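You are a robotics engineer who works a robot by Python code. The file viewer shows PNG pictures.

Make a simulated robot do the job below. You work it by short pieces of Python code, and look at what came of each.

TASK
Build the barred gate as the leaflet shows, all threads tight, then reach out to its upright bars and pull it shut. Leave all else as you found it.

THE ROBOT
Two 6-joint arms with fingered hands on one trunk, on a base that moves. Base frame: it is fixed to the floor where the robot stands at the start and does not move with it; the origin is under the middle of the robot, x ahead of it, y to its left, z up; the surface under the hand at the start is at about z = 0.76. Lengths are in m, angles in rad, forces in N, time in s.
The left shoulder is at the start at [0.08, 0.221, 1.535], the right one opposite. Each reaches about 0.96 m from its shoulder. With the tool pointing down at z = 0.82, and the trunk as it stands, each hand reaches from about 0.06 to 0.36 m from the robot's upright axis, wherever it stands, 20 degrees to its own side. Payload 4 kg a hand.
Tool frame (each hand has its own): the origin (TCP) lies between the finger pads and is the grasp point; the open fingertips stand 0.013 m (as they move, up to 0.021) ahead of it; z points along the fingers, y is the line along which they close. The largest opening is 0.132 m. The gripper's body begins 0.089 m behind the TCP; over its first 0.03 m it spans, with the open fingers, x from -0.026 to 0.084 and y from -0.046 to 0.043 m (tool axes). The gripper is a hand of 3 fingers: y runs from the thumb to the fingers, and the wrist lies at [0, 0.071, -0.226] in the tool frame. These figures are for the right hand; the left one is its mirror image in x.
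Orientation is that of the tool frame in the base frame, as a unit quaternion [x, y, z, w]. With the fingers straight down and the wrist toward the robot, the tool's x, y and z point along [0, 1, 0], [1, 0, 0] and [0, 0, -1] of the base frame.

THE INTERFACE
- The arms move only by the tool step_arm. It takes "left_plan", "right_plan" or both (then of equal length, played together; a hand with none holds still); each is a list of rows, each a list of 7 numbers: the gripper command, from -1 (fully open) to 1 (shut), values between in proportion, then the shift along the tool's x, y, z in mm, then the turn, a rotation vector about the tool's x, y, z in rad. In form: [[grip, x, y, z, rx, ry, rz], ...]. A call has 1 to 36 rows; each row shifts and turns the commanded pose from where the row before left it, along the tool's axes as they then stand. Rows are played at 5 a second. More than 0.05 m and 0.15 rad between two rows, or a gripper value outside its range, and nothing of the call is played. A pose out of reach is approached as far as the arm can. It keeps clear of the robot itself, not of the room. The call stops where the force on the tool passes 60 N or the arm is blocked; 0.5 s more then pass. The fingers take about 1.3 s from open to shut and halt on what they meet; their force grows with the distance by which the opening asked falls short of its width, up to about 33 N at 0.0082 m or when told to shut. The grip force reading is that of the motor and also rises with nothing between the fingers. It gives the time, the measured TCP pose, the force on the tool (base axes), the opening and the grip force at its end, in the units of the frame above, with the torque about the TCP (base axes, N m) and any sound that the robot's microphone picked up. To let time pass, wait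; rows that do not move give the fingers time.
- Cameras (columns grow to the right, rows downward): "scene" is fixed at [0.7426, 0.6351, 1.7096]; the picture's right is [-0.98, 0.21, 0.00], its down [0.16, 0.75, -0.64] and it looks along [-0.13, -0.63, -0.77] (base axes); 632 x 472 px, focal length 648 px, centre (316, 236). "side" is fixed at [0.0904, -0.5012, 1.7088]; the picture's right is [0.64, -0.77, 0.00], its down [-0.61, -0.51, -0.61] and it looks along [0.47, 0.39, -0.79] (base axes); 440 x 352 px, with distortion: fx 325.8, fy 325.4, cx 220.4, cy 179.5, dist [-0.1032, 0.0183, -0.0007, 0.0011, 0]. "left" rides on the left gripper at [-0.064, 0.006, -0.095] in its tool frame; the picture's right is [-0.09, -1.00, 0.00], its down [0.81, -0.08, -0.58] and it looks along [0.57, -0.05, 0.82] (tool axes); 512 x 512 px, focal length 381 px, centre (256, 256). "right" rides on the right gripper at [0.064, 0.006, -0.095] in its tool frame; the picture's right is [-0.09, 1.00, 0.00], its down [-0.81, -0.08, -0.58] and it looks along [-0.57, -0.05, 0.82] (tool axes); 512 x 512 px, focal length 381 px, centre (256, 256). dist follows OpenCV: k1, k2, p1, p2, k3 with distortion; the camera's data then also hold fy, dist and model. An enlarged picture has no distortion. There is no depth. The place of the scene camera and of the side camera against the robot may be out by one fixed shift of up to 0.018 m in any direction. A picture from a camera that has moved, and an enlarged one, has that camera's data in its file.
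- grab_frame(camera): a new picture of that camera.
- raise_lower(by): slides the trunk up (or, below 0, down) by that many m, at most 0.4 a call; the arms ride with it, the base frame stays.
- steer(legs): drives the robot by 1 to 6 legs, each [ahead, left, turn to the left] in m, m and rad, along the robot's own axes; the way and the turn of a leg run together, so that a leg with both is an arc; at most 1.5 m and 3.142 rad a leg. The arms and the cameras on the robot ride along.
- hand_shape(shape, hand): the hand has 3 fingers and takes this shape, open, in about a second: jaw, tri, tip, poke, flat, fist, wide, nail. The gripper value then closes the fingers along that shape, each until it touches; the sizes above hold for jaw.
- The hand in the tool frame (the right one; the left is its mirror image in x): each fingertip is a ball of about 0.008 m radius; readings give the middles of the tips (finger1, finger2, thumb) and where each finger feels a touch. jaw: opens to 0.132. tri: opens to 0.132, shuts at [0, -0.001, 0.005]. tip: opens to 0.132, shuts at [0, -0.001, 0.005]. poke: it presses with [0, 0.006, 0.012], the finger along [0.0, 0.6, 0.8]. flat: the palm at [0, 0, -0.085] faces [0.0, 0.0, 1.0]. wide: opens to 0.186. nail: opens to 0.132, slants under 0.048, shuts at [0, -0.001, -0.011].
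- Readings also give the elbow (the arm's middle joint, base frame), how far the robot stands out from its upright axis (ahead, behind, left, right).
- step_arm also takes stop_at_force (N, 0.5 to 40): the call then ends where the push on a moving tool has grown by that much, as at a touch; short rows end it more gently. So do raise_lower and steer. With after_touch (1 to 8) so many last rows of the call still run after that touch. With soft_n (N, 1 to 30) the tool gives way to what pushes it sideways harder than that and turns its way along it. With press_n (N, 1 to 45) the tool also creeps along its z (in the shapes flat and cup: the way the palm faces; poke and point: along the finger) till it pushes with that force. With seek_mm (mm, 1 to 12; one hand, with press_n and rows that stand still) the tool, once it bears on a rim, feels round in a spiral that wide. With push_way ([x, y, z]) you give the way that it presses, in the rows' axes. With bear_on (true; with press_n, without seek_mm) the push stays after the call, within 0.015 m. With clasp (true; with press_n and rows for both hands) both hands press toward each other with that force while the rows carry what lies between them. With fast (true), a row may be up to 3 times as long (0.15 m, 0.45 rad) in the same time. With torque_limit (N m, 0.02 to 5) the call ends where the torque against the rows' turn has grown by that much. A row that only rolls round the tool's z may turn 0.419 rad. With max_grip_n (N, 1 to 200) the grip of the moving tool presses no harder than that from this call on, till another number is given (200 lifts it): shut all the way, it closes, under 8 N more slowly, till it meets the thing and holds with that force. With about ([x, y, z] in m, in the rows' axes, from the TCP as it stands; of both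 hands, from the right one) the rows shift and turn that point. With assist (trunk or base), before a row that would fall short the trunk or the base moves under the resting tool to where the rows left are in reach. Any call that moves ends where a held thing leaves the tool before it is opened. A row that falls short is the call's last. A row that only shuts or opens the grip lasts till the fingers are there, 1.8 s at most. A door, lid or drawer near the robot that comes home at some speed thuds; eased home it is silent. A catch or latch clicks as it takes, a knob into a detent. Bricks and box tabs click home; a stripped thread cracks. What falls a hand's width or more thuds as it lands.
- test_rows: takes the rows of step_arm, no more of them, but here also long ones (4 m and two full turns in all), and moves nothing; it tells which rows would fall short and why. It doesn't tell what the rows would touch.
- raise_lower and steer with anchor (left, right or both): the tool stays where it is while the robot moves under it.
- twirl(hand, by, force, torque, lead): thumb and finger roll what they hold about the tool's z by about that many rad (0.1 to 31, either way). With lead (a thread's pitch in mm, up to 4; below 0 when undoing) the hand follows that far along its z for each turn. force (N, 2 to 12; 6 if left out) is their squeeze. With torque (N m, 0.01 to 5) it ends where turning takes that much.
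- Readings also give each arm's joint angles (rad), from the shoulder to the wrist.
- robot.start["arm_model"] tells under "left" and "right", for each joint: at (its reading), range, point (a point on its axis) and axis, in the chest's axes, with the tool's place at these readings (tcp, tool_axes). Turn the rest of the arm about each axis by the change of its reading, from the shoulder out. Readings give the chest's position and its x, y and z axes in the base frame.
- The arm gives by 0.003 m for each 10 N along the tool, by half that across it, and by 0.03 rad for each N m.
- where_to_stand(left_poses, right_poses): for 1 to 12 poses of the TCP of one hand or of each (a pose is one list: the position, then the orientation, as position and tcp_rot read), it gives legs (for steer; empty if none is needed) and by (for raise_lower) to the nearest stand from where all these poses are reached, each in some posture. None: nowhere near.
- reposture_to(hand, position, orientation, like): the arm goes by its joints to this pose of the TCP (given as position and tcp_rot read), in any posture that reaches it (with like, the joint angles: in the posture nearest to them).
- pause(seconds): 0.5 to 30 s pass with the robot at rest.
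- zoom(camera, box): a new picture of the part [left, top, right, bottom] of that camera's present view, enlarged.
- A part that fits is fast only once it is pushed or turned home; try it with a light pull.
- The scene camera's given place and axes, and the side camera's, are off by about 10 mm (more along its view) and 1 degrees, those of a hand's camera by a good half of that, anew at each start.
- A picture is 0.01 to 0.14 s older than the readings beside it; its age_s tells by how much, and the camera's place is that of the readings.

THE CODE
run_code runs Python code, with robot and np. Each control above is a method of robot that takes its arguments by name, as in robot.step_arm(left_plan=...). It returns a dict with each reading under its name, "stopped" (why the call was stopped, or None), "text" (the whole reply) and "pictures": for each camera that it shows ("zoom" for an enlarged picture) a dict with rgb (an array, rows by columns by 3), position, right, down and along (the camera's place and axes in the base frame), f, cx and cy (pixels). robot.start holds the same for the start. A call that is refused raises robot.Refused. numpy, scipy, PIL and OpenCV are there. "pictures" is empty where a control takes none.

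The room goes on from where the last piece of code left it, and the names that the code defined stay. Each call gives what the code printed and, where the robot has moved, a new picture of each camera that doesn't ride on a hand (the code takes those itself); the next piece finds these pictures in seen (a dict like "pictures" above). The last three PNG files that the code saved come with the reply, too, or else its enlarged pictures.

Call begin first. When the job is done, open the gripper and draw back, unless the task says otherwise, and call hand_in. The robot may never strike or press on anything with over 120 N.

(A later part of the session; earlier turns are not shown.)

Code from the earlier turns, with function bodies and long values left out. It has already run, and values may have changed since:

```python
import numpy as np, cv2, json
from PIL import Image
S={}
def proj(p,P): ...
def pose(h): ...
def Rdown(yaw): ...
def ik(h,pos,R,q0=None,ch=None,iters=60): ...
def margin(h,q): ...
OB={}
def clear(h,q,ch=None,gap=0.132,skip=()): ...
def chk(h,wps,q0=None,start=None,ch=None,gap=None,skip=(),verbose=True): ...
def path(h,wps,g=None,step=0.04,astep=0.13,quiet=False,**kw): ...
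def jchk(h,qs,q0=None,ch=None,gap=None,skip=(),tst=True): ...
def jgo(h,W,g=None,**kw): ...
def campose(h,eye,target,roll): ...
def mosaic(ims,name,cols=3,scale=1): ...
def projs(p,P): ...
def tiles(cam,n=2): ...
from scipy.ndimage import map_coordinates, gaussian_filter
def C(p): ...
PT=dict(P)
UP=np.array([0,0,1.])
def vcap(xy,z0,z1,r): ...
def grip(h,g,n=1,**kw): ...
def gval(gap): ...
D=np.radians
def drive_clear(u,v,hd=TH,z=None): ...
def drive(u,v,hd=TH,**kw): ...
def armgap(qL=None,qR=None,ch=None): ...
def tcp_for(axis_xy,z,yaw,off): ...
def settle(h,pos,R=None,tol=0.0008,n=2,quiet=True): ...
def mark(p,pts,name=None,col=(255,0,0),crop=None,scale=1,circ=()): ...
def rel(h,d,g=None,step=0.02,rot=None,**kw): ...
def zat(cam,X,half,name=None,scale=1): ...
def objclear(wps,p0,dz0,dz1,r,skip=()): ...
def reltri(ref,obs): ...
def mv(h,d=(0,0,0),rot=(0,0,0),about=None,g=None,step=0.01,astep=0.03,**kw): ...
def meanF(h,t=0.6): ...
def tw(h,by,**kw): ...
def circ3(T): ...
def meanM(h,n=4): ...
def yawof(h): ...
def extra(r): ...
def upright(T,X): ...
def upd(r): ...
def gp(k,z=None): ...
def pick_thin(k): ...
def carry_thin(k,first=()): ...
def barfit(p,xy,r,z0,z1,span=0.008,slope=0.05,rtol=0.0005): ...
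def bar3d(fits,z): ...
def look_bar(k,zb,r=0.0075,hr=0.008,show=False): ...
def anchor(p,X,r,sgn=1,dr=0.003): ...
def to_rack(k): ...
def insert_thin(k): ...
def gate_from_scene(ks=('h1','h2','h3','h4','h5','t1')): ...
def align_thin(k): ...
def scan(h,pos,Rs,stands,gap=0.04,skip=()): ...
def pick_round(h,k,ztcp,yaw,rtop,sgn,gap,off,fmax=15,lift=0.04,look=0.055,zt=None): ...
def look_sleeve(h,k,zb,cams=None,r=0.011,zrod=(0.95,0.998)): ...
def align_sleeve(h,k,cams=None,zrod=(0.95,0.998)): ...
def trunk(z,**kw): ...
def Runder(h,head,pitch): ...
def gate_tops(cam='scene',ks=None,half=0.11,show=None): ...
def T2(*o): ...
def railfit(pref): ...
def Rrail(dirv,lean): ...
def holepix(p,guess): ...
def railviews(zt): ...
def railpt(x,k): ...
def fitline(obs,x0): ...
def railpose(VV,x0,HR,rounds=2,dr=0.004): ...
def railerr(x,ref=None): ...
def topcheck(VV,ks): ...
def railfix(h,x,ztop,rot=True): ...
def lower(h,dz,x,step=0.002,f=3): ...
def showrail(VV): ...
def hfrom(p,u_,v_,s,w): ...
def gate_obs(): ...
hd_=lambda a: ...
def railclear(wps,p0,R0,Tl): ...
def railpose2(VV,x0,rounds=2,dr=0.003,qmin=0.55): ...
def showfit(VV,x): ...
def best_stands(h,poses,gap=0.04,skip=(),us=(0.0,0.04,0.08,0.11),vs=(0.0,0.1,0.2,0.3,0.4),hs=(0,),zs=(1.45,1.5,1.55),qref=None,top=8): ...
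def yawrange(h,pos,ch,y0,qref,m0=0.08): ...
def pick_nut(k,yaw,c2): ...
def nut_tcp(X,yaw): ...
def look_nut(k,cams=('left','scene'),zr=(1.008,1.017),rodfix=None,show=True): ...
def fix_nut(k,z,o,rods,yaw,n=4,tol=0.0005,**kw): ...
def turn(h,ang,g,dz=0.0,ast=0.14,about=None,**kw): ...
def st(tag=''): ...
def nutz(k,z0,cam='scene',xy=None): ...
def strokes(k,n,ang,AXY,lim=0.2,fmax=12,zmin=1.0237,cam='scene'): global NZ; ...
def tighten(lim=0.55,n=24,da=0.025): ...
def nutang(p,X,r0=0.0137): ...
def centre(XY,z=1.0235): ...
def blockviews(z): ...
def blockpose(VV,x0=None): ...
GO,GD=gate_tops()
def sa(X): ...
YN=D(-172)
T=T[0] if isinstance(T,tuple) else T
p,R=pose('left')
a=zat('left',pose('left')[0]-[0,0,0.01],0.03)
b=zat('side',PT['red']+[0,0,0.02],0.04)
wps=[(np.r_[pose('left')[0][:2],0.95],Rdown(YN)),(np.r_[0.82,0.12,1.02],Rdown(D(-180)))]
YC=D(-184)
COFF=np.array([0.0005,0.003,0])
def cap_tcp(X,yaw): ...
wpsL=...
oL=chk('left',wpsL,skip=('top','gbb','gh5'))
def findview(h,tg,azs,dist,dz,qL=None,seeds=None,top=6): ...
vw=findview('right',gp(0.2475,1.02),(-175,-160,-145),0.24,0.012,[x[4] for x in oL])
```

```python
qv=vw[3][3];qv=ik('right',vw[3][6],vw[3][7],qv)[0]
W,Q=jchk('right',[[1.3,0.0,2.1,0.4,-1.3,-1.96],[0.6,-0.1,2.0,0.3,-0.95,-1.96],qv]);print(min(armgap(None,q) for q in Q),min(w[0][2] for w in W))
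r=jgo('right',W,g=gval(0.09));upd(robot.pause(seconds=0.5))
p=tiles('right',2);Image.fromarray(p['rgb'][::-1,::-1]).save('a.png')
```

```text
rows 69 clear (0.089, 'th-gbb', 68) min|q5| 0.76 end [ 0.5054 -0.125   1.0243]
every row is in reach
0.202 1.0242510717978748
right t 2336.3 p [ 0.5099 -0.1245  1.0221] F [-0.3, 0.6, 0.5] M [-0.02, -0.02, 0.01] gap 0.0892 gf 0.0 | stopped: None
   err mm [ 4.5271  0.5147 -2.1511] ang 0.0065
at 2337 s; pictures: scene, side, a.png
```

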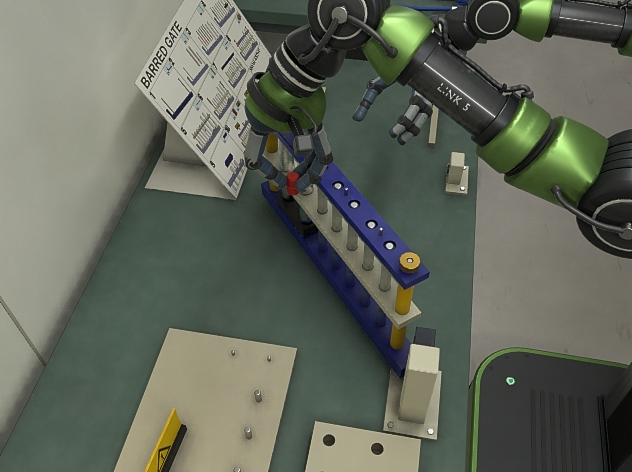

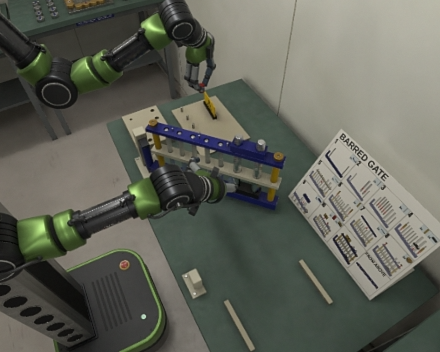

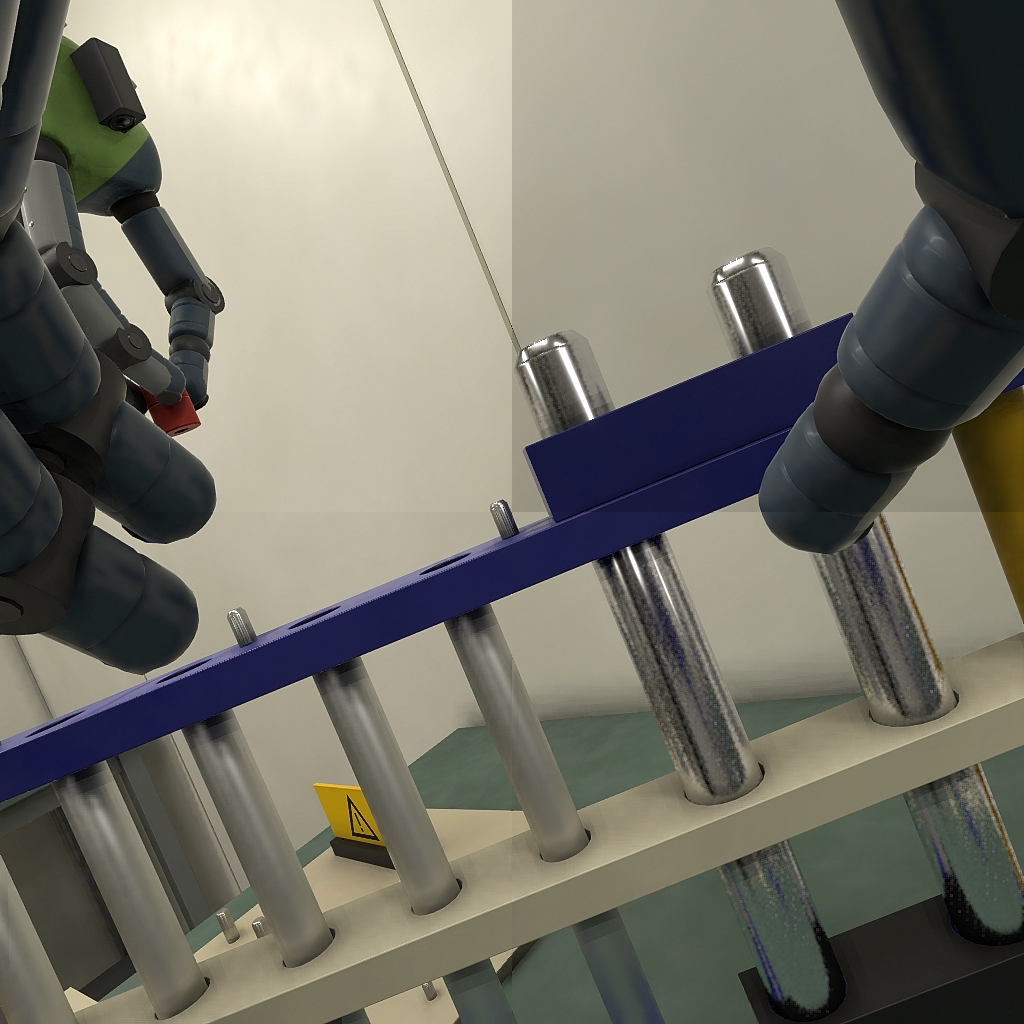

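```python
o=chk('left',wpsL[:2],skip=('top','gbb','gh5'));print([armgap(x[4]) for x in o])
r=path('left',wpsL[:2],step=0.012,stop_at_force=4);upd(robot.pause(seconds=0.5))
P3=gp(0.2475)[:2]
def upright_img(p,X):
    a=proj(C(p),X);b=proj(C(p),X+[0,0,0.02]);ang=np.degrees(np.arctan2(b[0]-a[0],-(b[1]-a[1])))
    return np.array(Image.fromarray(p['rgb'] if 'im' not in p else p['im']).rotate(ang,Image.BICUBIC))
def look_cap(cams=('right','left','scene'),pins=None):
    p,R=pose('left');zb=p[2]-0.0245;fits=[];ims=[];pn={}
    for cam in cams:
        z=zat(cam,np.r_[P3,1.035],0.045)
        g=pins[cam] if pins and cam in pins else barfit(z,P3,0.003,1.009,1.016,span=0.004,slope=0.002,rtol=0.0003);pn[cam]=g
        f=barfit(z,P3,0.009,zb+0.001,zb+(0.013 if cam=='right' else 0.012),span=0.007,slope=0.14,rtol=0.0005)
        im=mark(z,[np.r_[P3+f['n']*(f['off']+s*f['r']+f['slope']*dz),zb+0.001+dz] for s in(-1,1) for dz in(0,0.012)]+[np.r_[P3+g['n']*(g['off']+s*g['r']),1.012] for s in(-1,1)],col=(0,255,0))
        ims.append(upright_img(dict(z,im=im),np.r_[P3,1.02]) if cam=='right' else im)
        print('  ',cam,'cap %.2f slope %.3f d %.1f snr %.1f | pin %.2f d %.1f snr %.1f'%(f['off']*1000,f['slope'],f['r']*2000,f['snr'],g['off']*1000,g['r']*2000,g['snr']),np.round(f['n'],2))
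        f['off']-=g['off'];fits.append(f)
    o,s_=bar3d(fits,zb);print('  bottom offset',o*1000,'slope',s_,'tcp',p);mosaic(ims,'a.png');return o,s_,pn
o,s_,pn=look_cap()
```

```text
err 0.0000 margin 0.46 jump 0.04 minq5 1.48 clear (0.064, 'f-gt1') q [-0.52  0.42  1.58 -0.5  -1.5  -2.39]
  err 0.0000 margin 0.55 jump 0.07 minq5 1.36 clear (0.012, 'f-gt1') q [-0.54  0.46  1.37 -0.52 -1.36 -2.29]
[0.104, 0.083]
left t 2345.6 p [ 0.6263 -0.0833  1.0759] F [0.4, -0.2, -0.3] M [-0.03, 0.01, 0.03] gap 0.0109 gf 6.9 | stopped: None
   err mm [-0.3505 -0.8201  0.9   ] ang 0.0023
   right cap -0.70 slope -0.006 d 17.8 snr 14.5 | pin 0.40 d 5.8 snr 32.6 [-0.36  0.93]
   left cap -2.90 slope 0.140 d 19.0 snr 2.9 | pin 0.80 d 6.2 snr 5.2 [ 1.   -0.06]
   scene cap 4.90 slope 0.136 d 17.0 snr 2.3 | pin 0.20 d 6.0 snr 6.6 [ 0.98 -0.18]
  bottom offset [ 0.0165 -1.7535] slope [0.1454 0.0496] tcp [ 0.6262 -0.0834  1.076 ]
at 2346 s; pictures: scene, side, a.png
```

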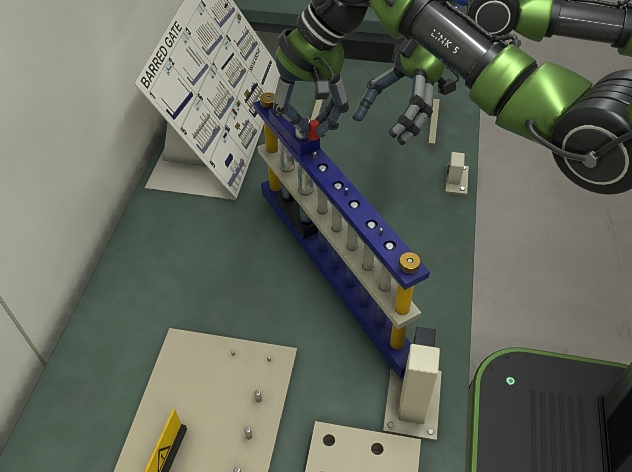

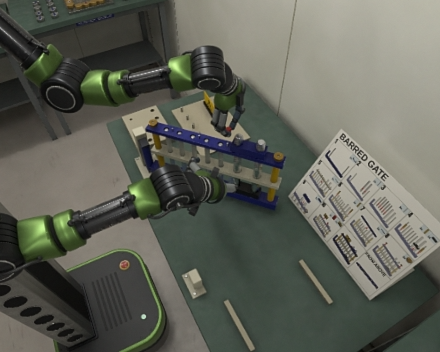

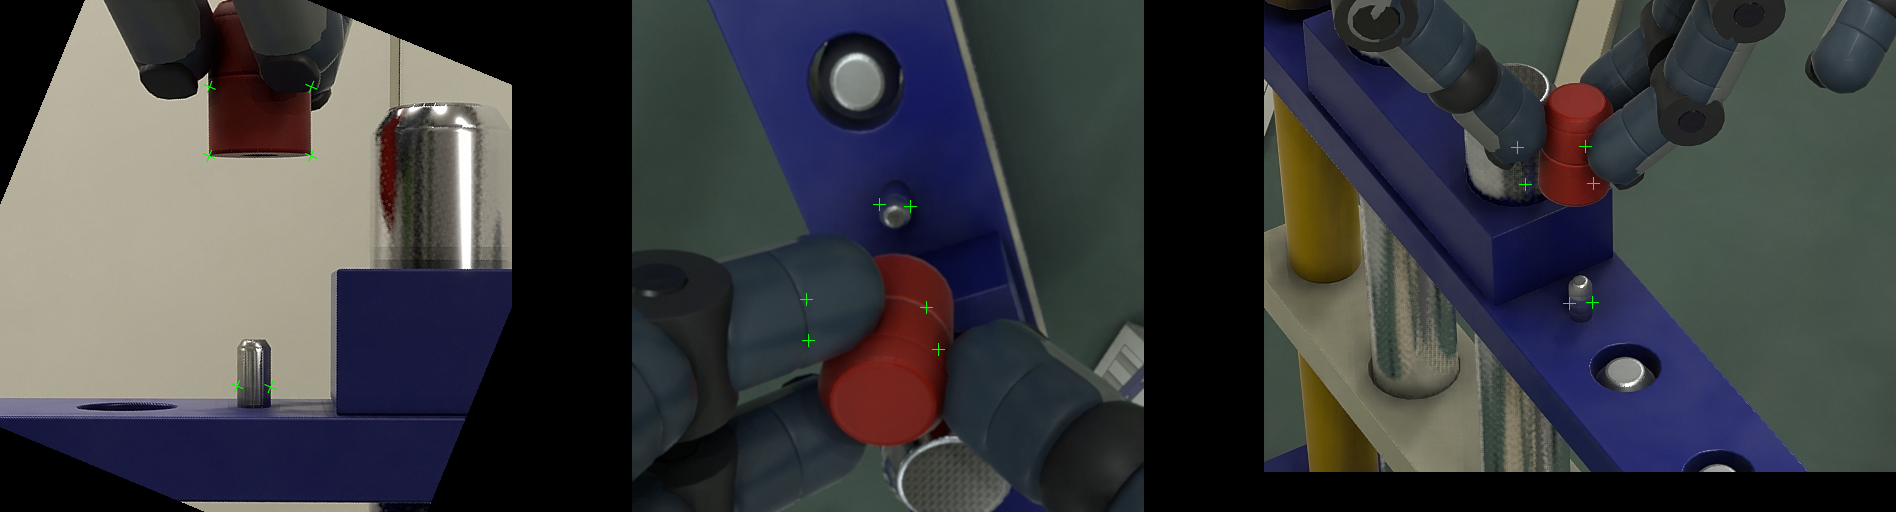

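```python
def arcfit(p,X,r,a0,a1,span=0.005,chan='red',sg=-1):
    pc=C(p);im=p['rgb'].astype(float)
    I=(im[...,0]-np.maximum(im[...,1],im[...,2]))/(im.sum(2)+20) if chan=='red' else np.log(im[...,0]+5)
    I=gaussian_filter(I,0.8);v=pc['position'][:2]-X[:2];az=np.arctan2(v[1],v[0]);th=az+np.radians(np.linspace(a0,a1,40));e=np.c_[np.cos(th),np.sin(th),0*th]
    best=(-9,None);c0=np.array(X,float)
    for sp,stp in((span,0.0003),(0.0004,0.00005)):
        g=np.arange(-sp,sp+1e-9,stp);Cc=np.array([c0+[a,b,0] for a in g for b in g])
        def smp(rr):
            UV=projs(pc,(Cc[:,None]+e[None]*rr).reshape(-1,3))-0.5;return map_coordinates(I,[UV[:,1],UV[:,0]],order=1,mode='nearest').reshape(len(Cc),-1)
        sc=(sg*(smp(r+0.0003)-smp(r-0.0003))).mean(1);i=sc.argmax();c0=Cc[i];best=(sc[i],c0)
    return best[1],best[0]
def look_cap(cams=('right','left','scene'),pins=None):
    p,R=pose('left');zb=p[2]-0.0238;fits=[];ims=[];pn={}
    for cam in cams:
        z=zat(cam,np.r_[P3,1.04],0.04)
        g=pins[cam] if pins and cam in pins else barfit(z,P3,0.003,1.009,1.016,span=0.004,slope=0.002,rtol=0.0003);pn[cam]=g
        if cam=='right':
            f=barfit(z,P3,0.009,zb+0.001,zb+0.011,span=0.007,slope=0.1,rtol=0.0003)
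            im=mark(z,[np.r_[P3+f['n']*(f['off']+s*f['r']+f['slope']*dz),zb+0.001+dz] for s in(-1,1) for dz in(0,0.01)],col=(0,255,0));im=upright_img(dict(z,im=im),np.r_[P3,1.02])
        else:
            X=np.r_[(p+R.apply(COFF))[:2],zb]
            cb,sb=arcfit(z,X,0.009,*((-15,80) if cam=='left' else(-75,60)));ct,st_=arcfit(z,X+[0,0,0.028],0.0067,-180,171,chan='lum',span=0.003)
            v=P3-C(z)['position'][:2];v/=np.linalg.norm(v);n=np.array([-v[1],v[0]])
            f=dict(n=n,off=(cb[:2]-P3)@n,slope=(ct-cb)[:2]@n/0.028,z0=zb,r=0.009,snr=sb*100)
            im=mark(z,[],col=(0,255,0),circ=[(cb,0.009),(ct,0.0067)])
        ims.append(im)
        print('  ',cam,'cap %.2f slope %.3f snr %.1f | pin %.2f snr %.1f'%(f['off']*1000,f['slope'],f['snr'],g['off']*1000,g['snr']))
        f['off']-=g['off'];fits.append(f)
    o,s_=bar3d(fits,zb);print('  bottom offset',o*1000,'slope',s_,'tcp',p);mosaic(ims,'a.png');return o,s_,pn
o,s_,pn=look_cap()
```

```text
right cap -0.70 slope -0.004 snr 17.8 | pin 0.40 snr 33.6
   left cap 2.36 slope -0.064 snr 21.0 | pin 0.80 snr 5.8
   scene cap 0.76 slope -0.040 snr 31.0 | pin 0.20 snr 6.8
  bottom offset [ 1.0009 -0.7116] slope [-0.0563 -0.0275] tcp [ 0.6262 -0.0834  1.076 ]
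at 2346 s; pictures: a.png
```

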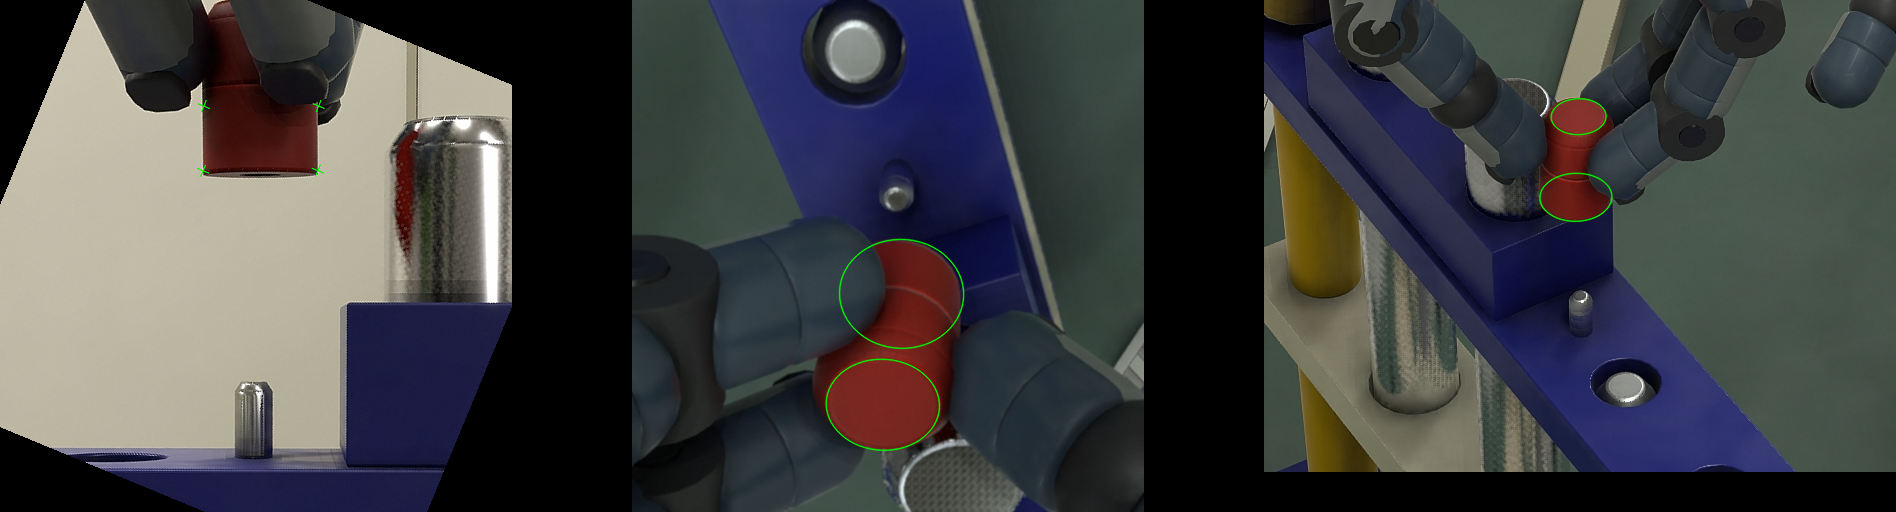

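```python
def fix_cap(o,s_,zb_t,k=1.0):
    p,R=pose('left');zb=p[2]-0.0238;X=np.r_[P3+o,zb]
    rv=np.cross(np.r_[s_,1],UP) if np.linalg.norm(s_)>0.015 else np.zeros(3)
    dz=zb_t-zb;r=mv('left',np.r_[-o*k,dz if abs(dz)>0.0015 else 0],rv,about=X,step=0.004,astep=0.02,quiet=True,stop_at_force=4);upd(robot.pause(seconds=0.5));assert not r['stopped']
fix_cap(o,s_,1.036);o,s_,_=look_cap()
fix_cap(o,s_,1.024);o,s_,_=look_cap(pins=dict(left=_['left'],scene=pn['scene']))
```

```text
right cap 0.00 slope -0.004 snr 17.8 | pin 0.30 snr 34.1
   left cap 0.05 slope 0.014 snr 14.6 | pin 0.50 snr 5.6
   scene cap 0.02 slope -0.010 snr 38.6 | pin 0.20 snr 6.1
  bottom offset [-0.3947 -0.4779] slope [ 0.0018 -0.0028] tcp [ 0.6263 -0.0829  1.0584]
   right cap 1.10 slope -0.028 snr 16.4 | pin 0.40 snr 33.7
   left cap 0.69 slope 0.009 snr 20.4 | pin 0.50 snr 5.6
   scene cap 0.26 slope 0.013 snr 27.8 | pin 0.20 snr 6.8
  bottom offset [0.2643 0.8857] slope [ 0.0072 -0.0273] tcp [ 0.6262 -0.0818  1.0481]
at 2350 s; pictures: scene, side, a.png
```

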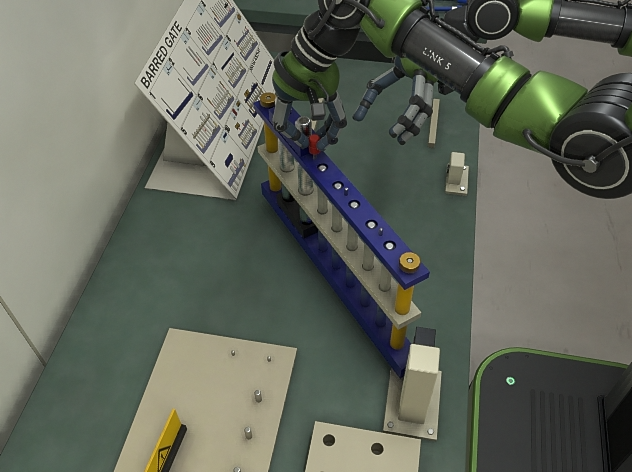

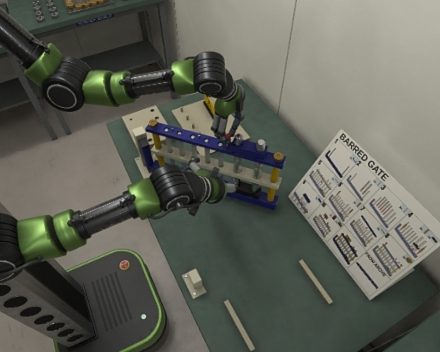

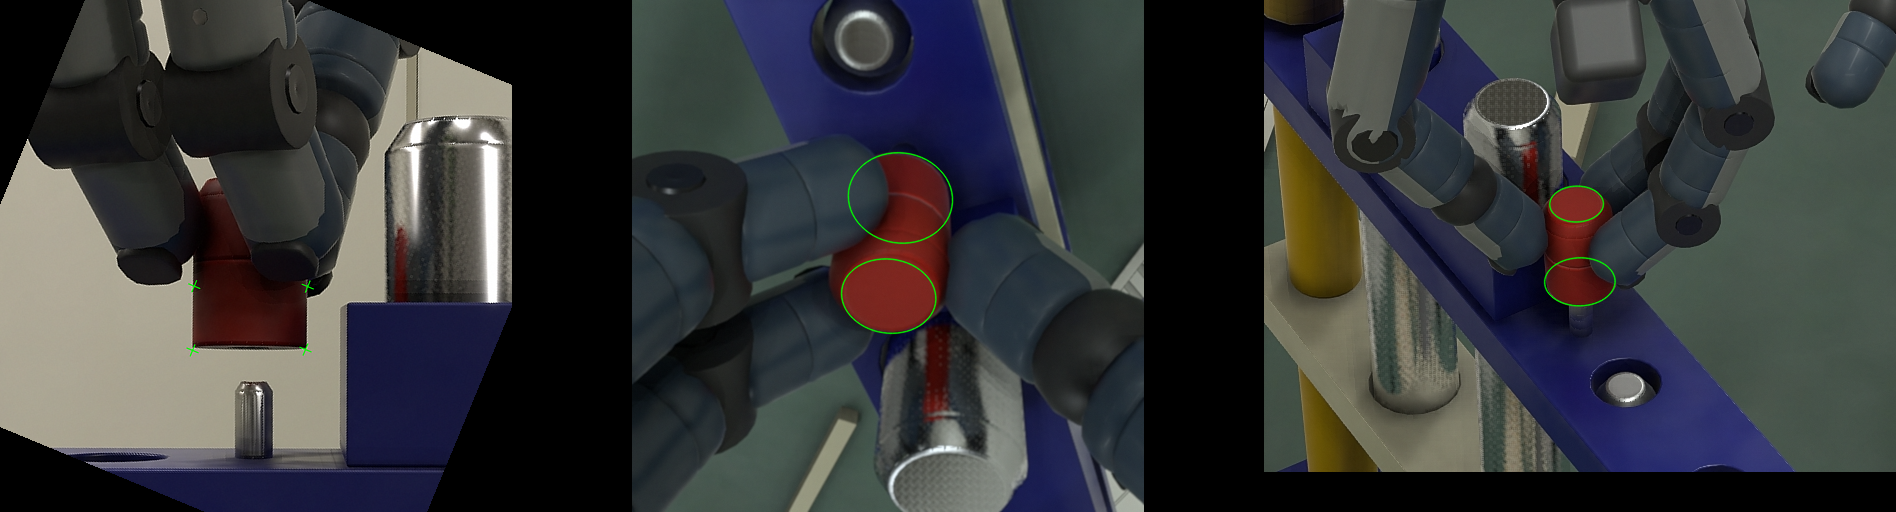

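```python
pins=_
mv('left',np.r_[-o*0.7,0],quiet=True);upd(robot.pause(seconds=0.5));o,s_,_=look_cap(pins=pins)
if np.linalg.norm(o)>0.001:
    mv('left',np.r_[-o*0.6,0],quiet=True);upd(robot.pause(seconds=0.5));o,s_,_=look_cap(pins=pins)
assert np.linalg.norm(o)<0.0012
r=mv('left',[0,0,-0.013],step=0.001,stop_at_force=2.5);print(meanF('left'),S['left_touch'])
def capviews():
    z=zat('right',np.r_[P3,1.025],0.035);mosaic([upright_img(z,np.r_[P3,1.02]),zat('left',np.r_[P3,1.025],0.035),zat('scene',np.r_[P3,1.025],0.035)],'a.png')
capviews()
```

```text
right cap -0.10 slope 0.014 snr 16.9 | pin 0.40 snr 33.7
   left cap 1.34 slope -0.004 snr 20.1 | pin 0.50 snr 5.6
   scene cap 0.18 slope 0.003 snr 28.1 | pin 0.20 snr 6.8
  bottom offset [ 0.3564 -0.3904] slope [0.0017 0.0155] tcp [ 0.6259 -0.0827  1.0494]
left t 2353.9 p [ 0.6269 -0.0828  1.0364] F [-0.7, 0.4, 0.4] M [-0.04, -0.01, 0.01] gap 0.0098 gf 8.2 | stopped: stopped in row 13 (left hand): the force on the tool changed by as much as was asked; the commanded pose now lies on the row's line, as far along as the tool got
[-0.39  0.96 -0.3 ] [[-0.0071, 0.0096, 0.0044], [0.0069, 0.0103, 0.0045], [0.0018, -0.0078, 0.0042]]
at 2355 s; pictures: scene, side, a.png
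```

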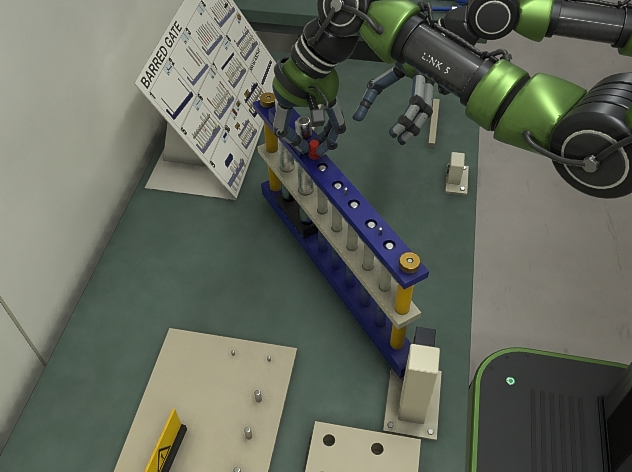

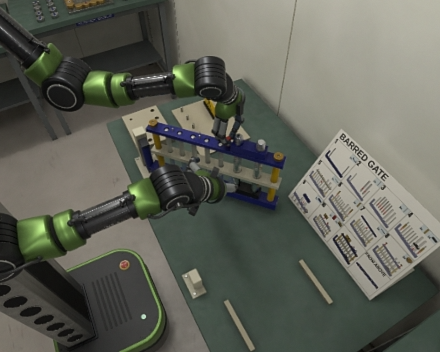

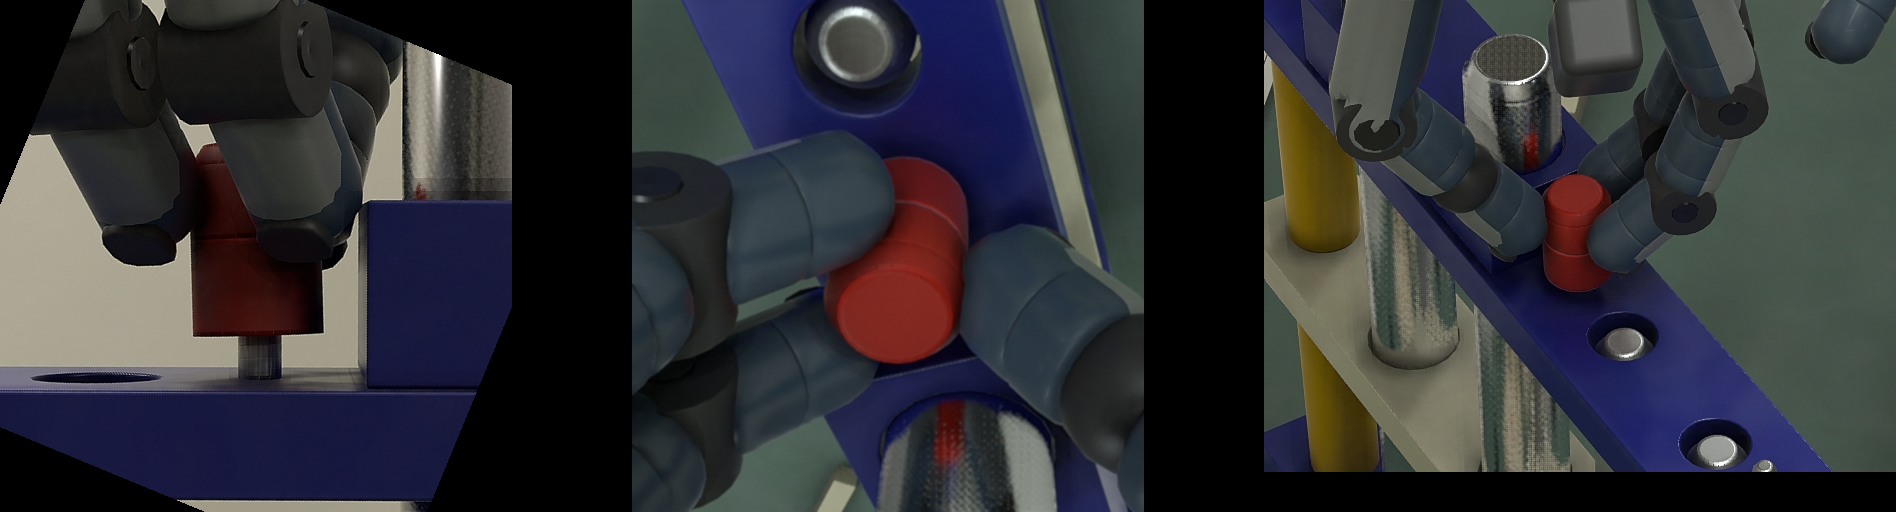

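```python
p,R=pose('left');X=p+R.apply(COFF)
mv('left',[0,0,0],[0,0,D(7)],about=X,astep=0.03,quiet=True);print(meanF('left'),S['left_touch'])
r=mv('left',[0,0,-0.009],step=0.0008,stop_at_force=7);print(meanF('left'),S['left_touch'])
capviews()
```

```text
[-0.37  0.44 -0.06] [[-0.0071, 0.0093, 0.0047], [0.0086, 0.0104, 0.0043], [0.0001, -0.0046, 0.0043]]
  NOTE: ['heard: snap']
left t 2359.3 p [ 0.6264 -0.0824  1.0315] F [0.0, 2.0, 5.1] M [-0.01, 0.05, -0.02] gap 0.0103 gf 8.8 | stopped: None
[0.06 1.24 5.24] [[-0.0065, 0.0089, 0.0029], [0.0101, 0.0104, 0.0052], [-0.0004, -0.0055, 0.0041]]
at 2360 s; pictures: scene, side, a.png
```

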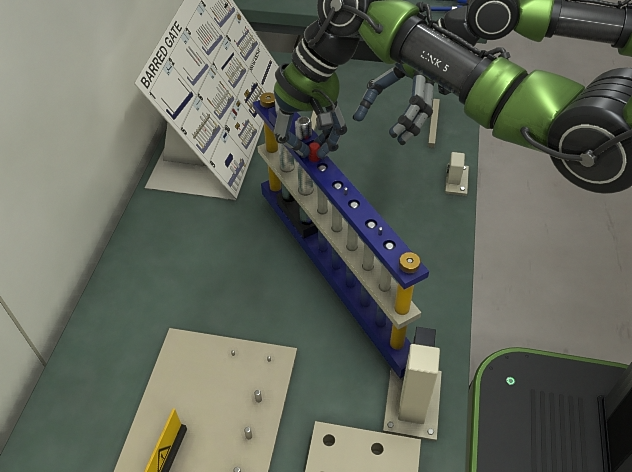

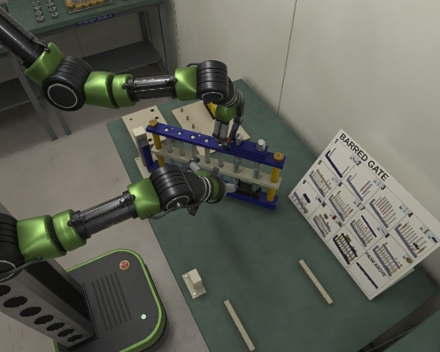

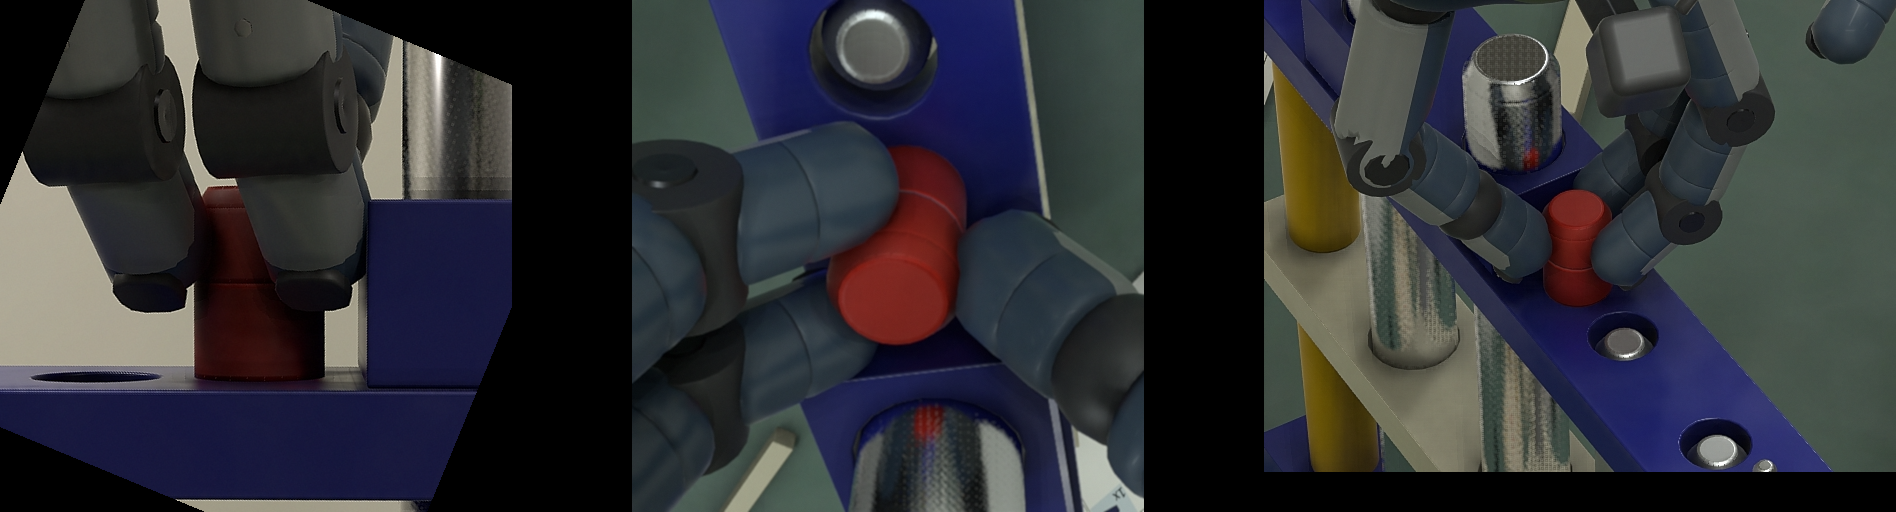

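```python
mv('left',[0,0,0.001],quiet=True)
grip('left',gval(0.017),n=3);print(meanF('left'),S['left_touch'])
r=mv('left',[0,0.001,0.018],step=0.002,stop_at_force=4)
assert not r['stopped']
r=mv('left',np.r_[-0.03*GD,0.075],step=0.01,stop_at_force=4)
OB['cap']=vcap(gp(0.2475),1.01,1.027,0.009);capviews()
GO,GD=gate_tops(ks=('h1','h2','h3','h4','h5'))
```

```text
left t 2362.1 p [ 0.6265 -0.0822  1.0317] F [-0.2, 0.4, 0.5] M [0.01, 0.0, 0.01] gap 0.0163 gf 0.0 | stopped: None
[0.06 0.52 0.23] [None, [0.0189, 0.0143, 0.0047], None]
left t 2365.1 p [ 0.6254 -0.0811  1.0468] F [-0.6, -0.2, 0.5] M [0.0, 0.03, 0.03] gap 0.0176 gf 0.0 | stopped: None
left t 2368.8 p [ 0.6161 -0.0533  1.1227] F [-0.1, -0.2, 0.1] M [-0.01, 0.02, 0.0] gap 0.0176 gf 0.2 | stopped: None
gate [0.5427 0.1511] -70.86508701900821 n 5 res [-0.1  0.3 -0.1 -0.   0.   0.1  0.  -0.1  0.1 -0.2]
at 2369 s; pictures: scene, side, a.png
```

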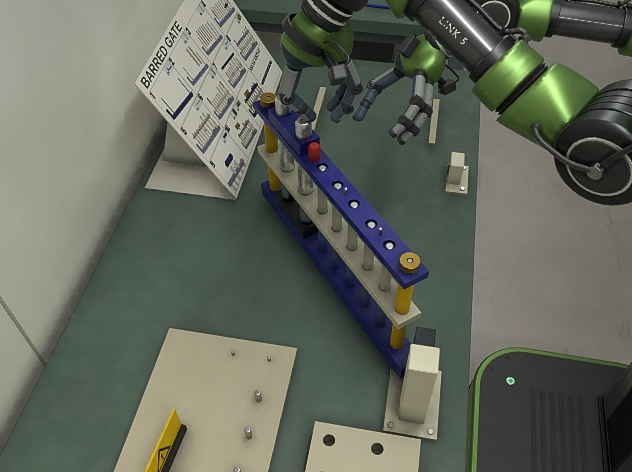

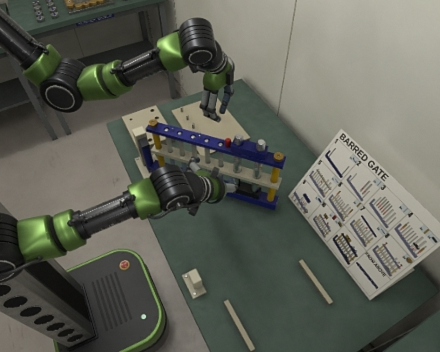

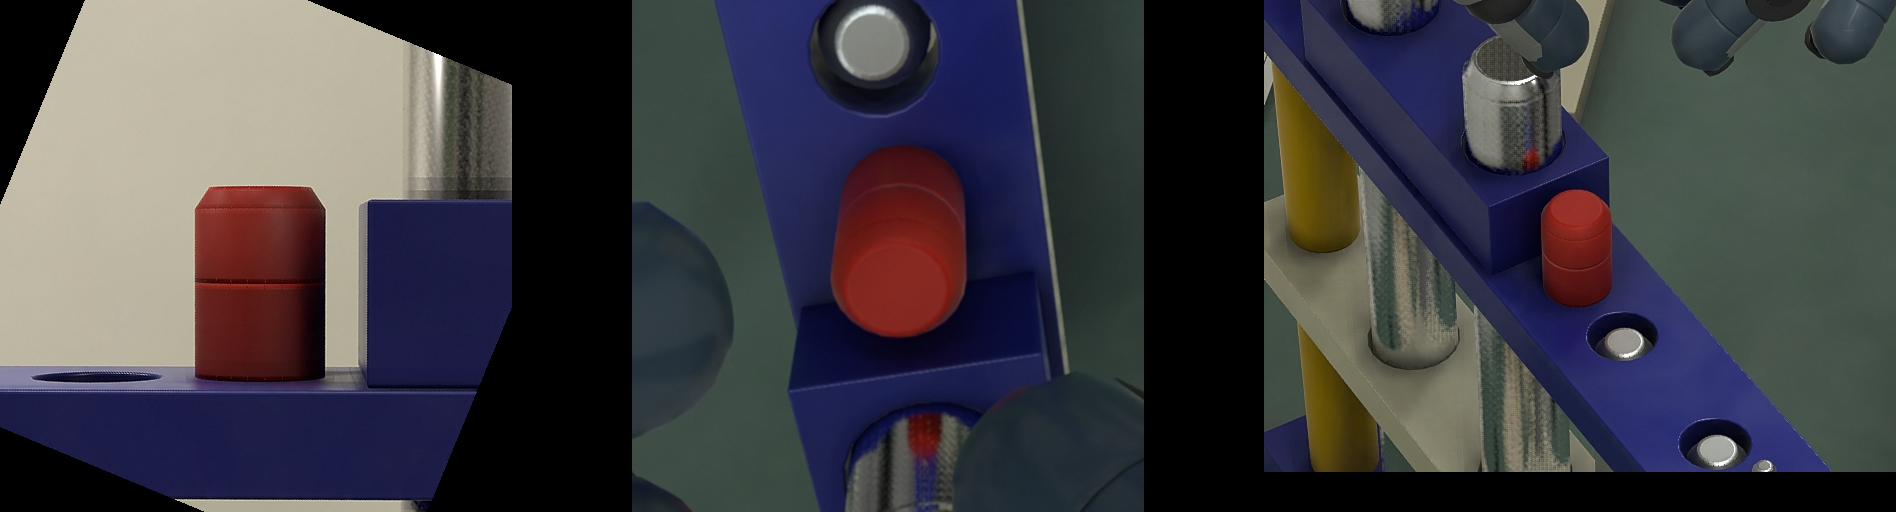

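```python
gate_obs()
W,Q=jchk('left',[[-0.2,0.35,1.7,-0.45,-1.45,-2.5]]);r=jgo('left',W,quiet=True)
p0,R0=pose('right');ims=[]
for s,k in((0.13,'rodA'),(-0.13,'rodB')):
    w=[(p0+np.r_[s*GD,0]+[0,0,-0.008],R0)];o=chk('right',w);print(armgap(None,o[0][4]))
    if o[0][0]<0.001 and o[0][2][0]>0.03 and o[0][4][1]>-0.38 and abs(o[0][4][4])>0.3:
        path('right',w,step=0.02,quiet=True);upd(robot.pause(seconds=0.5))
        z=zat('right',gp(k,1.01),0.035);ims.append(upright_img(z,gp(k,1.01)))
mosaic(ims,'a.png',2)
```

```text
rows 5 clear (0.079, 'f-gt1', 0) min|q5| 1.45 end [0.7162 0.0888 1.1326]
every row is in reach
  err 0.0000 margin 0.71 jump 0.06 minq5 0.77 clear (0.085, 'f-gbb') q [ 0.26  0.03  1.57  0.41 -0.81 -2.29]
0.285
  err 0.0000 margin 0.59 jump 0.12 minq5 0.71 clear (0.084, 'f-gbb') q [-0.43 -0.41  1.97 -0.34 -0.74 -1.29]
0.163
at 2373 s; pictures: scene, side, a.png
```

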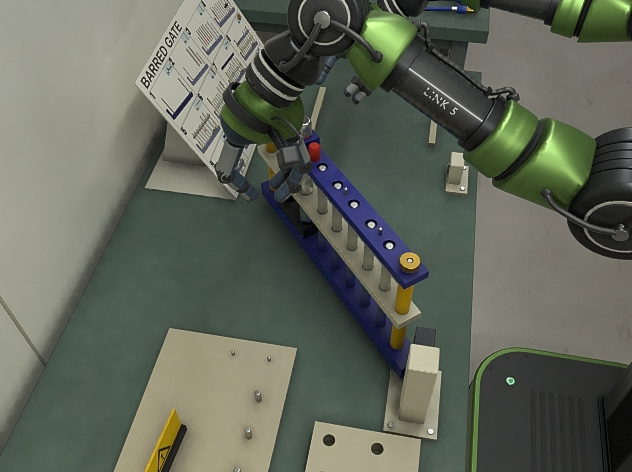

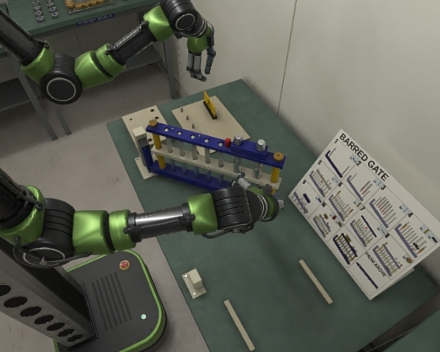

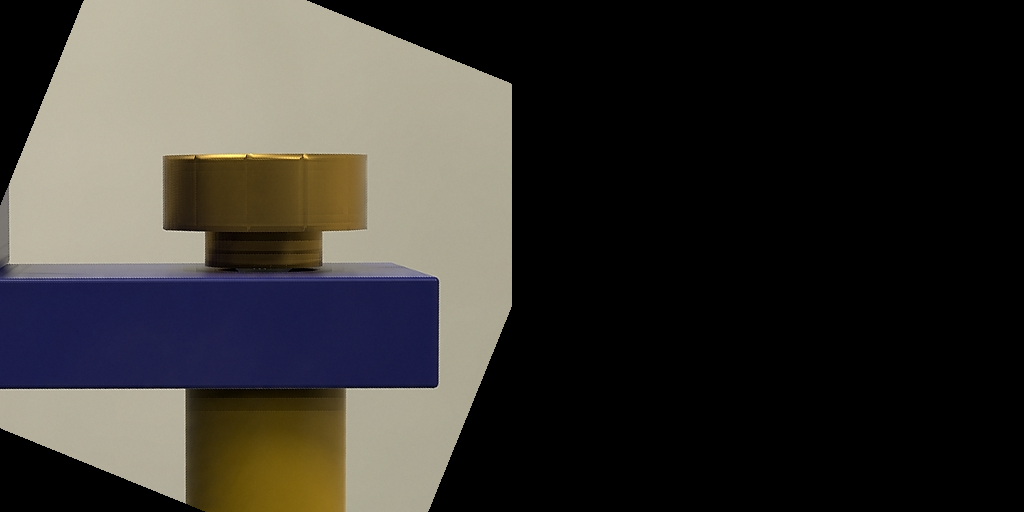

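```python
ims=[]
for zc in(1.006,0.90):
    z=zat('right',gp('rodA',zc),0.02);ims.append(upright_img(z,gp('rodA',zc)))
z=zat('right',gp('t2',1.01),0.03);ims.append(upright_img(z,gp('t2',1.01)))
mosaic(ims,'a.png',3,1.3);print(C(z)['position'])
```

```text
[ 0.4424 -0.2912  1.0204]
at 2373 s; pictures: a.png
```

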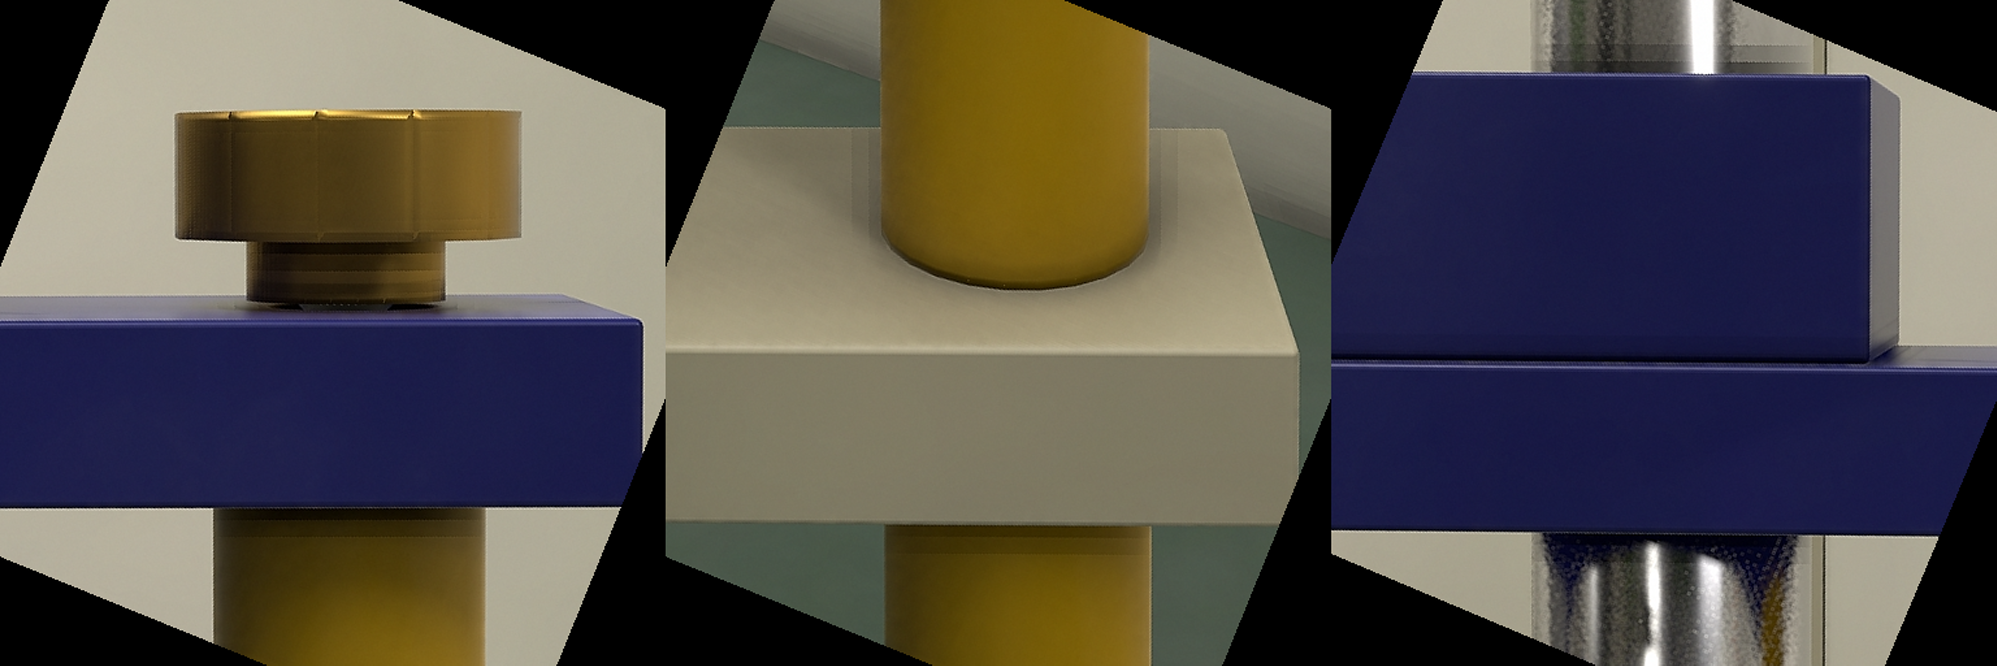

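```python
W,Q=jchk('right',[[0.5,-0.15,2.0,0.4,-0.95,-2.2],[1.5,0.0,2.1,0.4,-1.2,-2.1]]);r=jgo('right',W,quiet=True)
SC=(PT['sign1']+PT['sign2'])/2;SD=(PT['sign1']-PT['sign2'])[:2];SD/=np.linalg.norm(SD);YT=np.arctan2(SD[1],SD[0])+np.pi/2;print(SC,np.degrees(YT))
YG=np.arctan2(GD[1],GD[0])-np.pi/2;print(np.degrees(YG))
print('tray');best_stands('left',[(np.r_[SC[:2],z],Rdown(YT)) for z in(0.9,0.82)],gap=0.03,skip=('sign','signb'),us=(0.06,0.11,0.14),vs=(0.2,0.3,0.36),hs=(0,-15),zs=(1.46,1.5,1.54),qref=np.array([0,0.4,1.2,-0.3,-1,-2.7]),top=4)
print('gate');best_stands('left',[(gp(0.1125,z),Rdown(YG)) for z in(1.12,1.06)],gap=0.03,skip=('top',),us=(-0.04,0.0,0.05),vs=(0.1,0.2,0.3),zs=(1.5,1.575),qref=np.array([-0.4,0.3,1.6,-0.4,-1.3,-2.2]),top=4);
```

```text
rows 19 clear (0.109, 'f-gbb', 0) min|q5| 0.84 end [ 0.0645 -0.5484  1.2026]
every row is in reach
[0.9161 0.2531 0.8335] 152.90756827998513
-160.86508701900823
tray
gate
   (0.4, (-0.04, 0.1, 0, 1.575), 0.4, (0.042, 'f-gh2'), array([-0.24,  0.22,  1.84, -0.56, -1.61, -2.33]), array([-0.24,  0.17,  1.72, -0.56, -1.47, -2.24]))
   (0.36, (0.0, 0.1, 0, 1.575), 0.36, (0.042, 'f-gh2'), array([-0.27,  0.12,  1.96, -0.57, -1.65, -2.33]), array([-0.27,  0.07,  1.84, -0.57, -1.5 , -2.23]))
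   (0.32, (-0.04, 0.2, 0, 1.575), 0.32, (0.042, 'f-gh2'), array([-0.45,  0.3 ,  1.72, -0.64, -1.68, -2.16]), array([-0.45,  0.26,  1.6 , -0.63, -1.55, -2.06]))
   (0.32, (0.05, 0.1, 0, 1.575), 0.32, (0.042, 'f-gh2'), array([-0.31,  0.  ,  2.11, -0.59, -1.68, -2.31]), array([-0.31, -0.05,  1.98, -0.58, -1.53, -2.21]))
at 2378 s; pictures: scene, side
```

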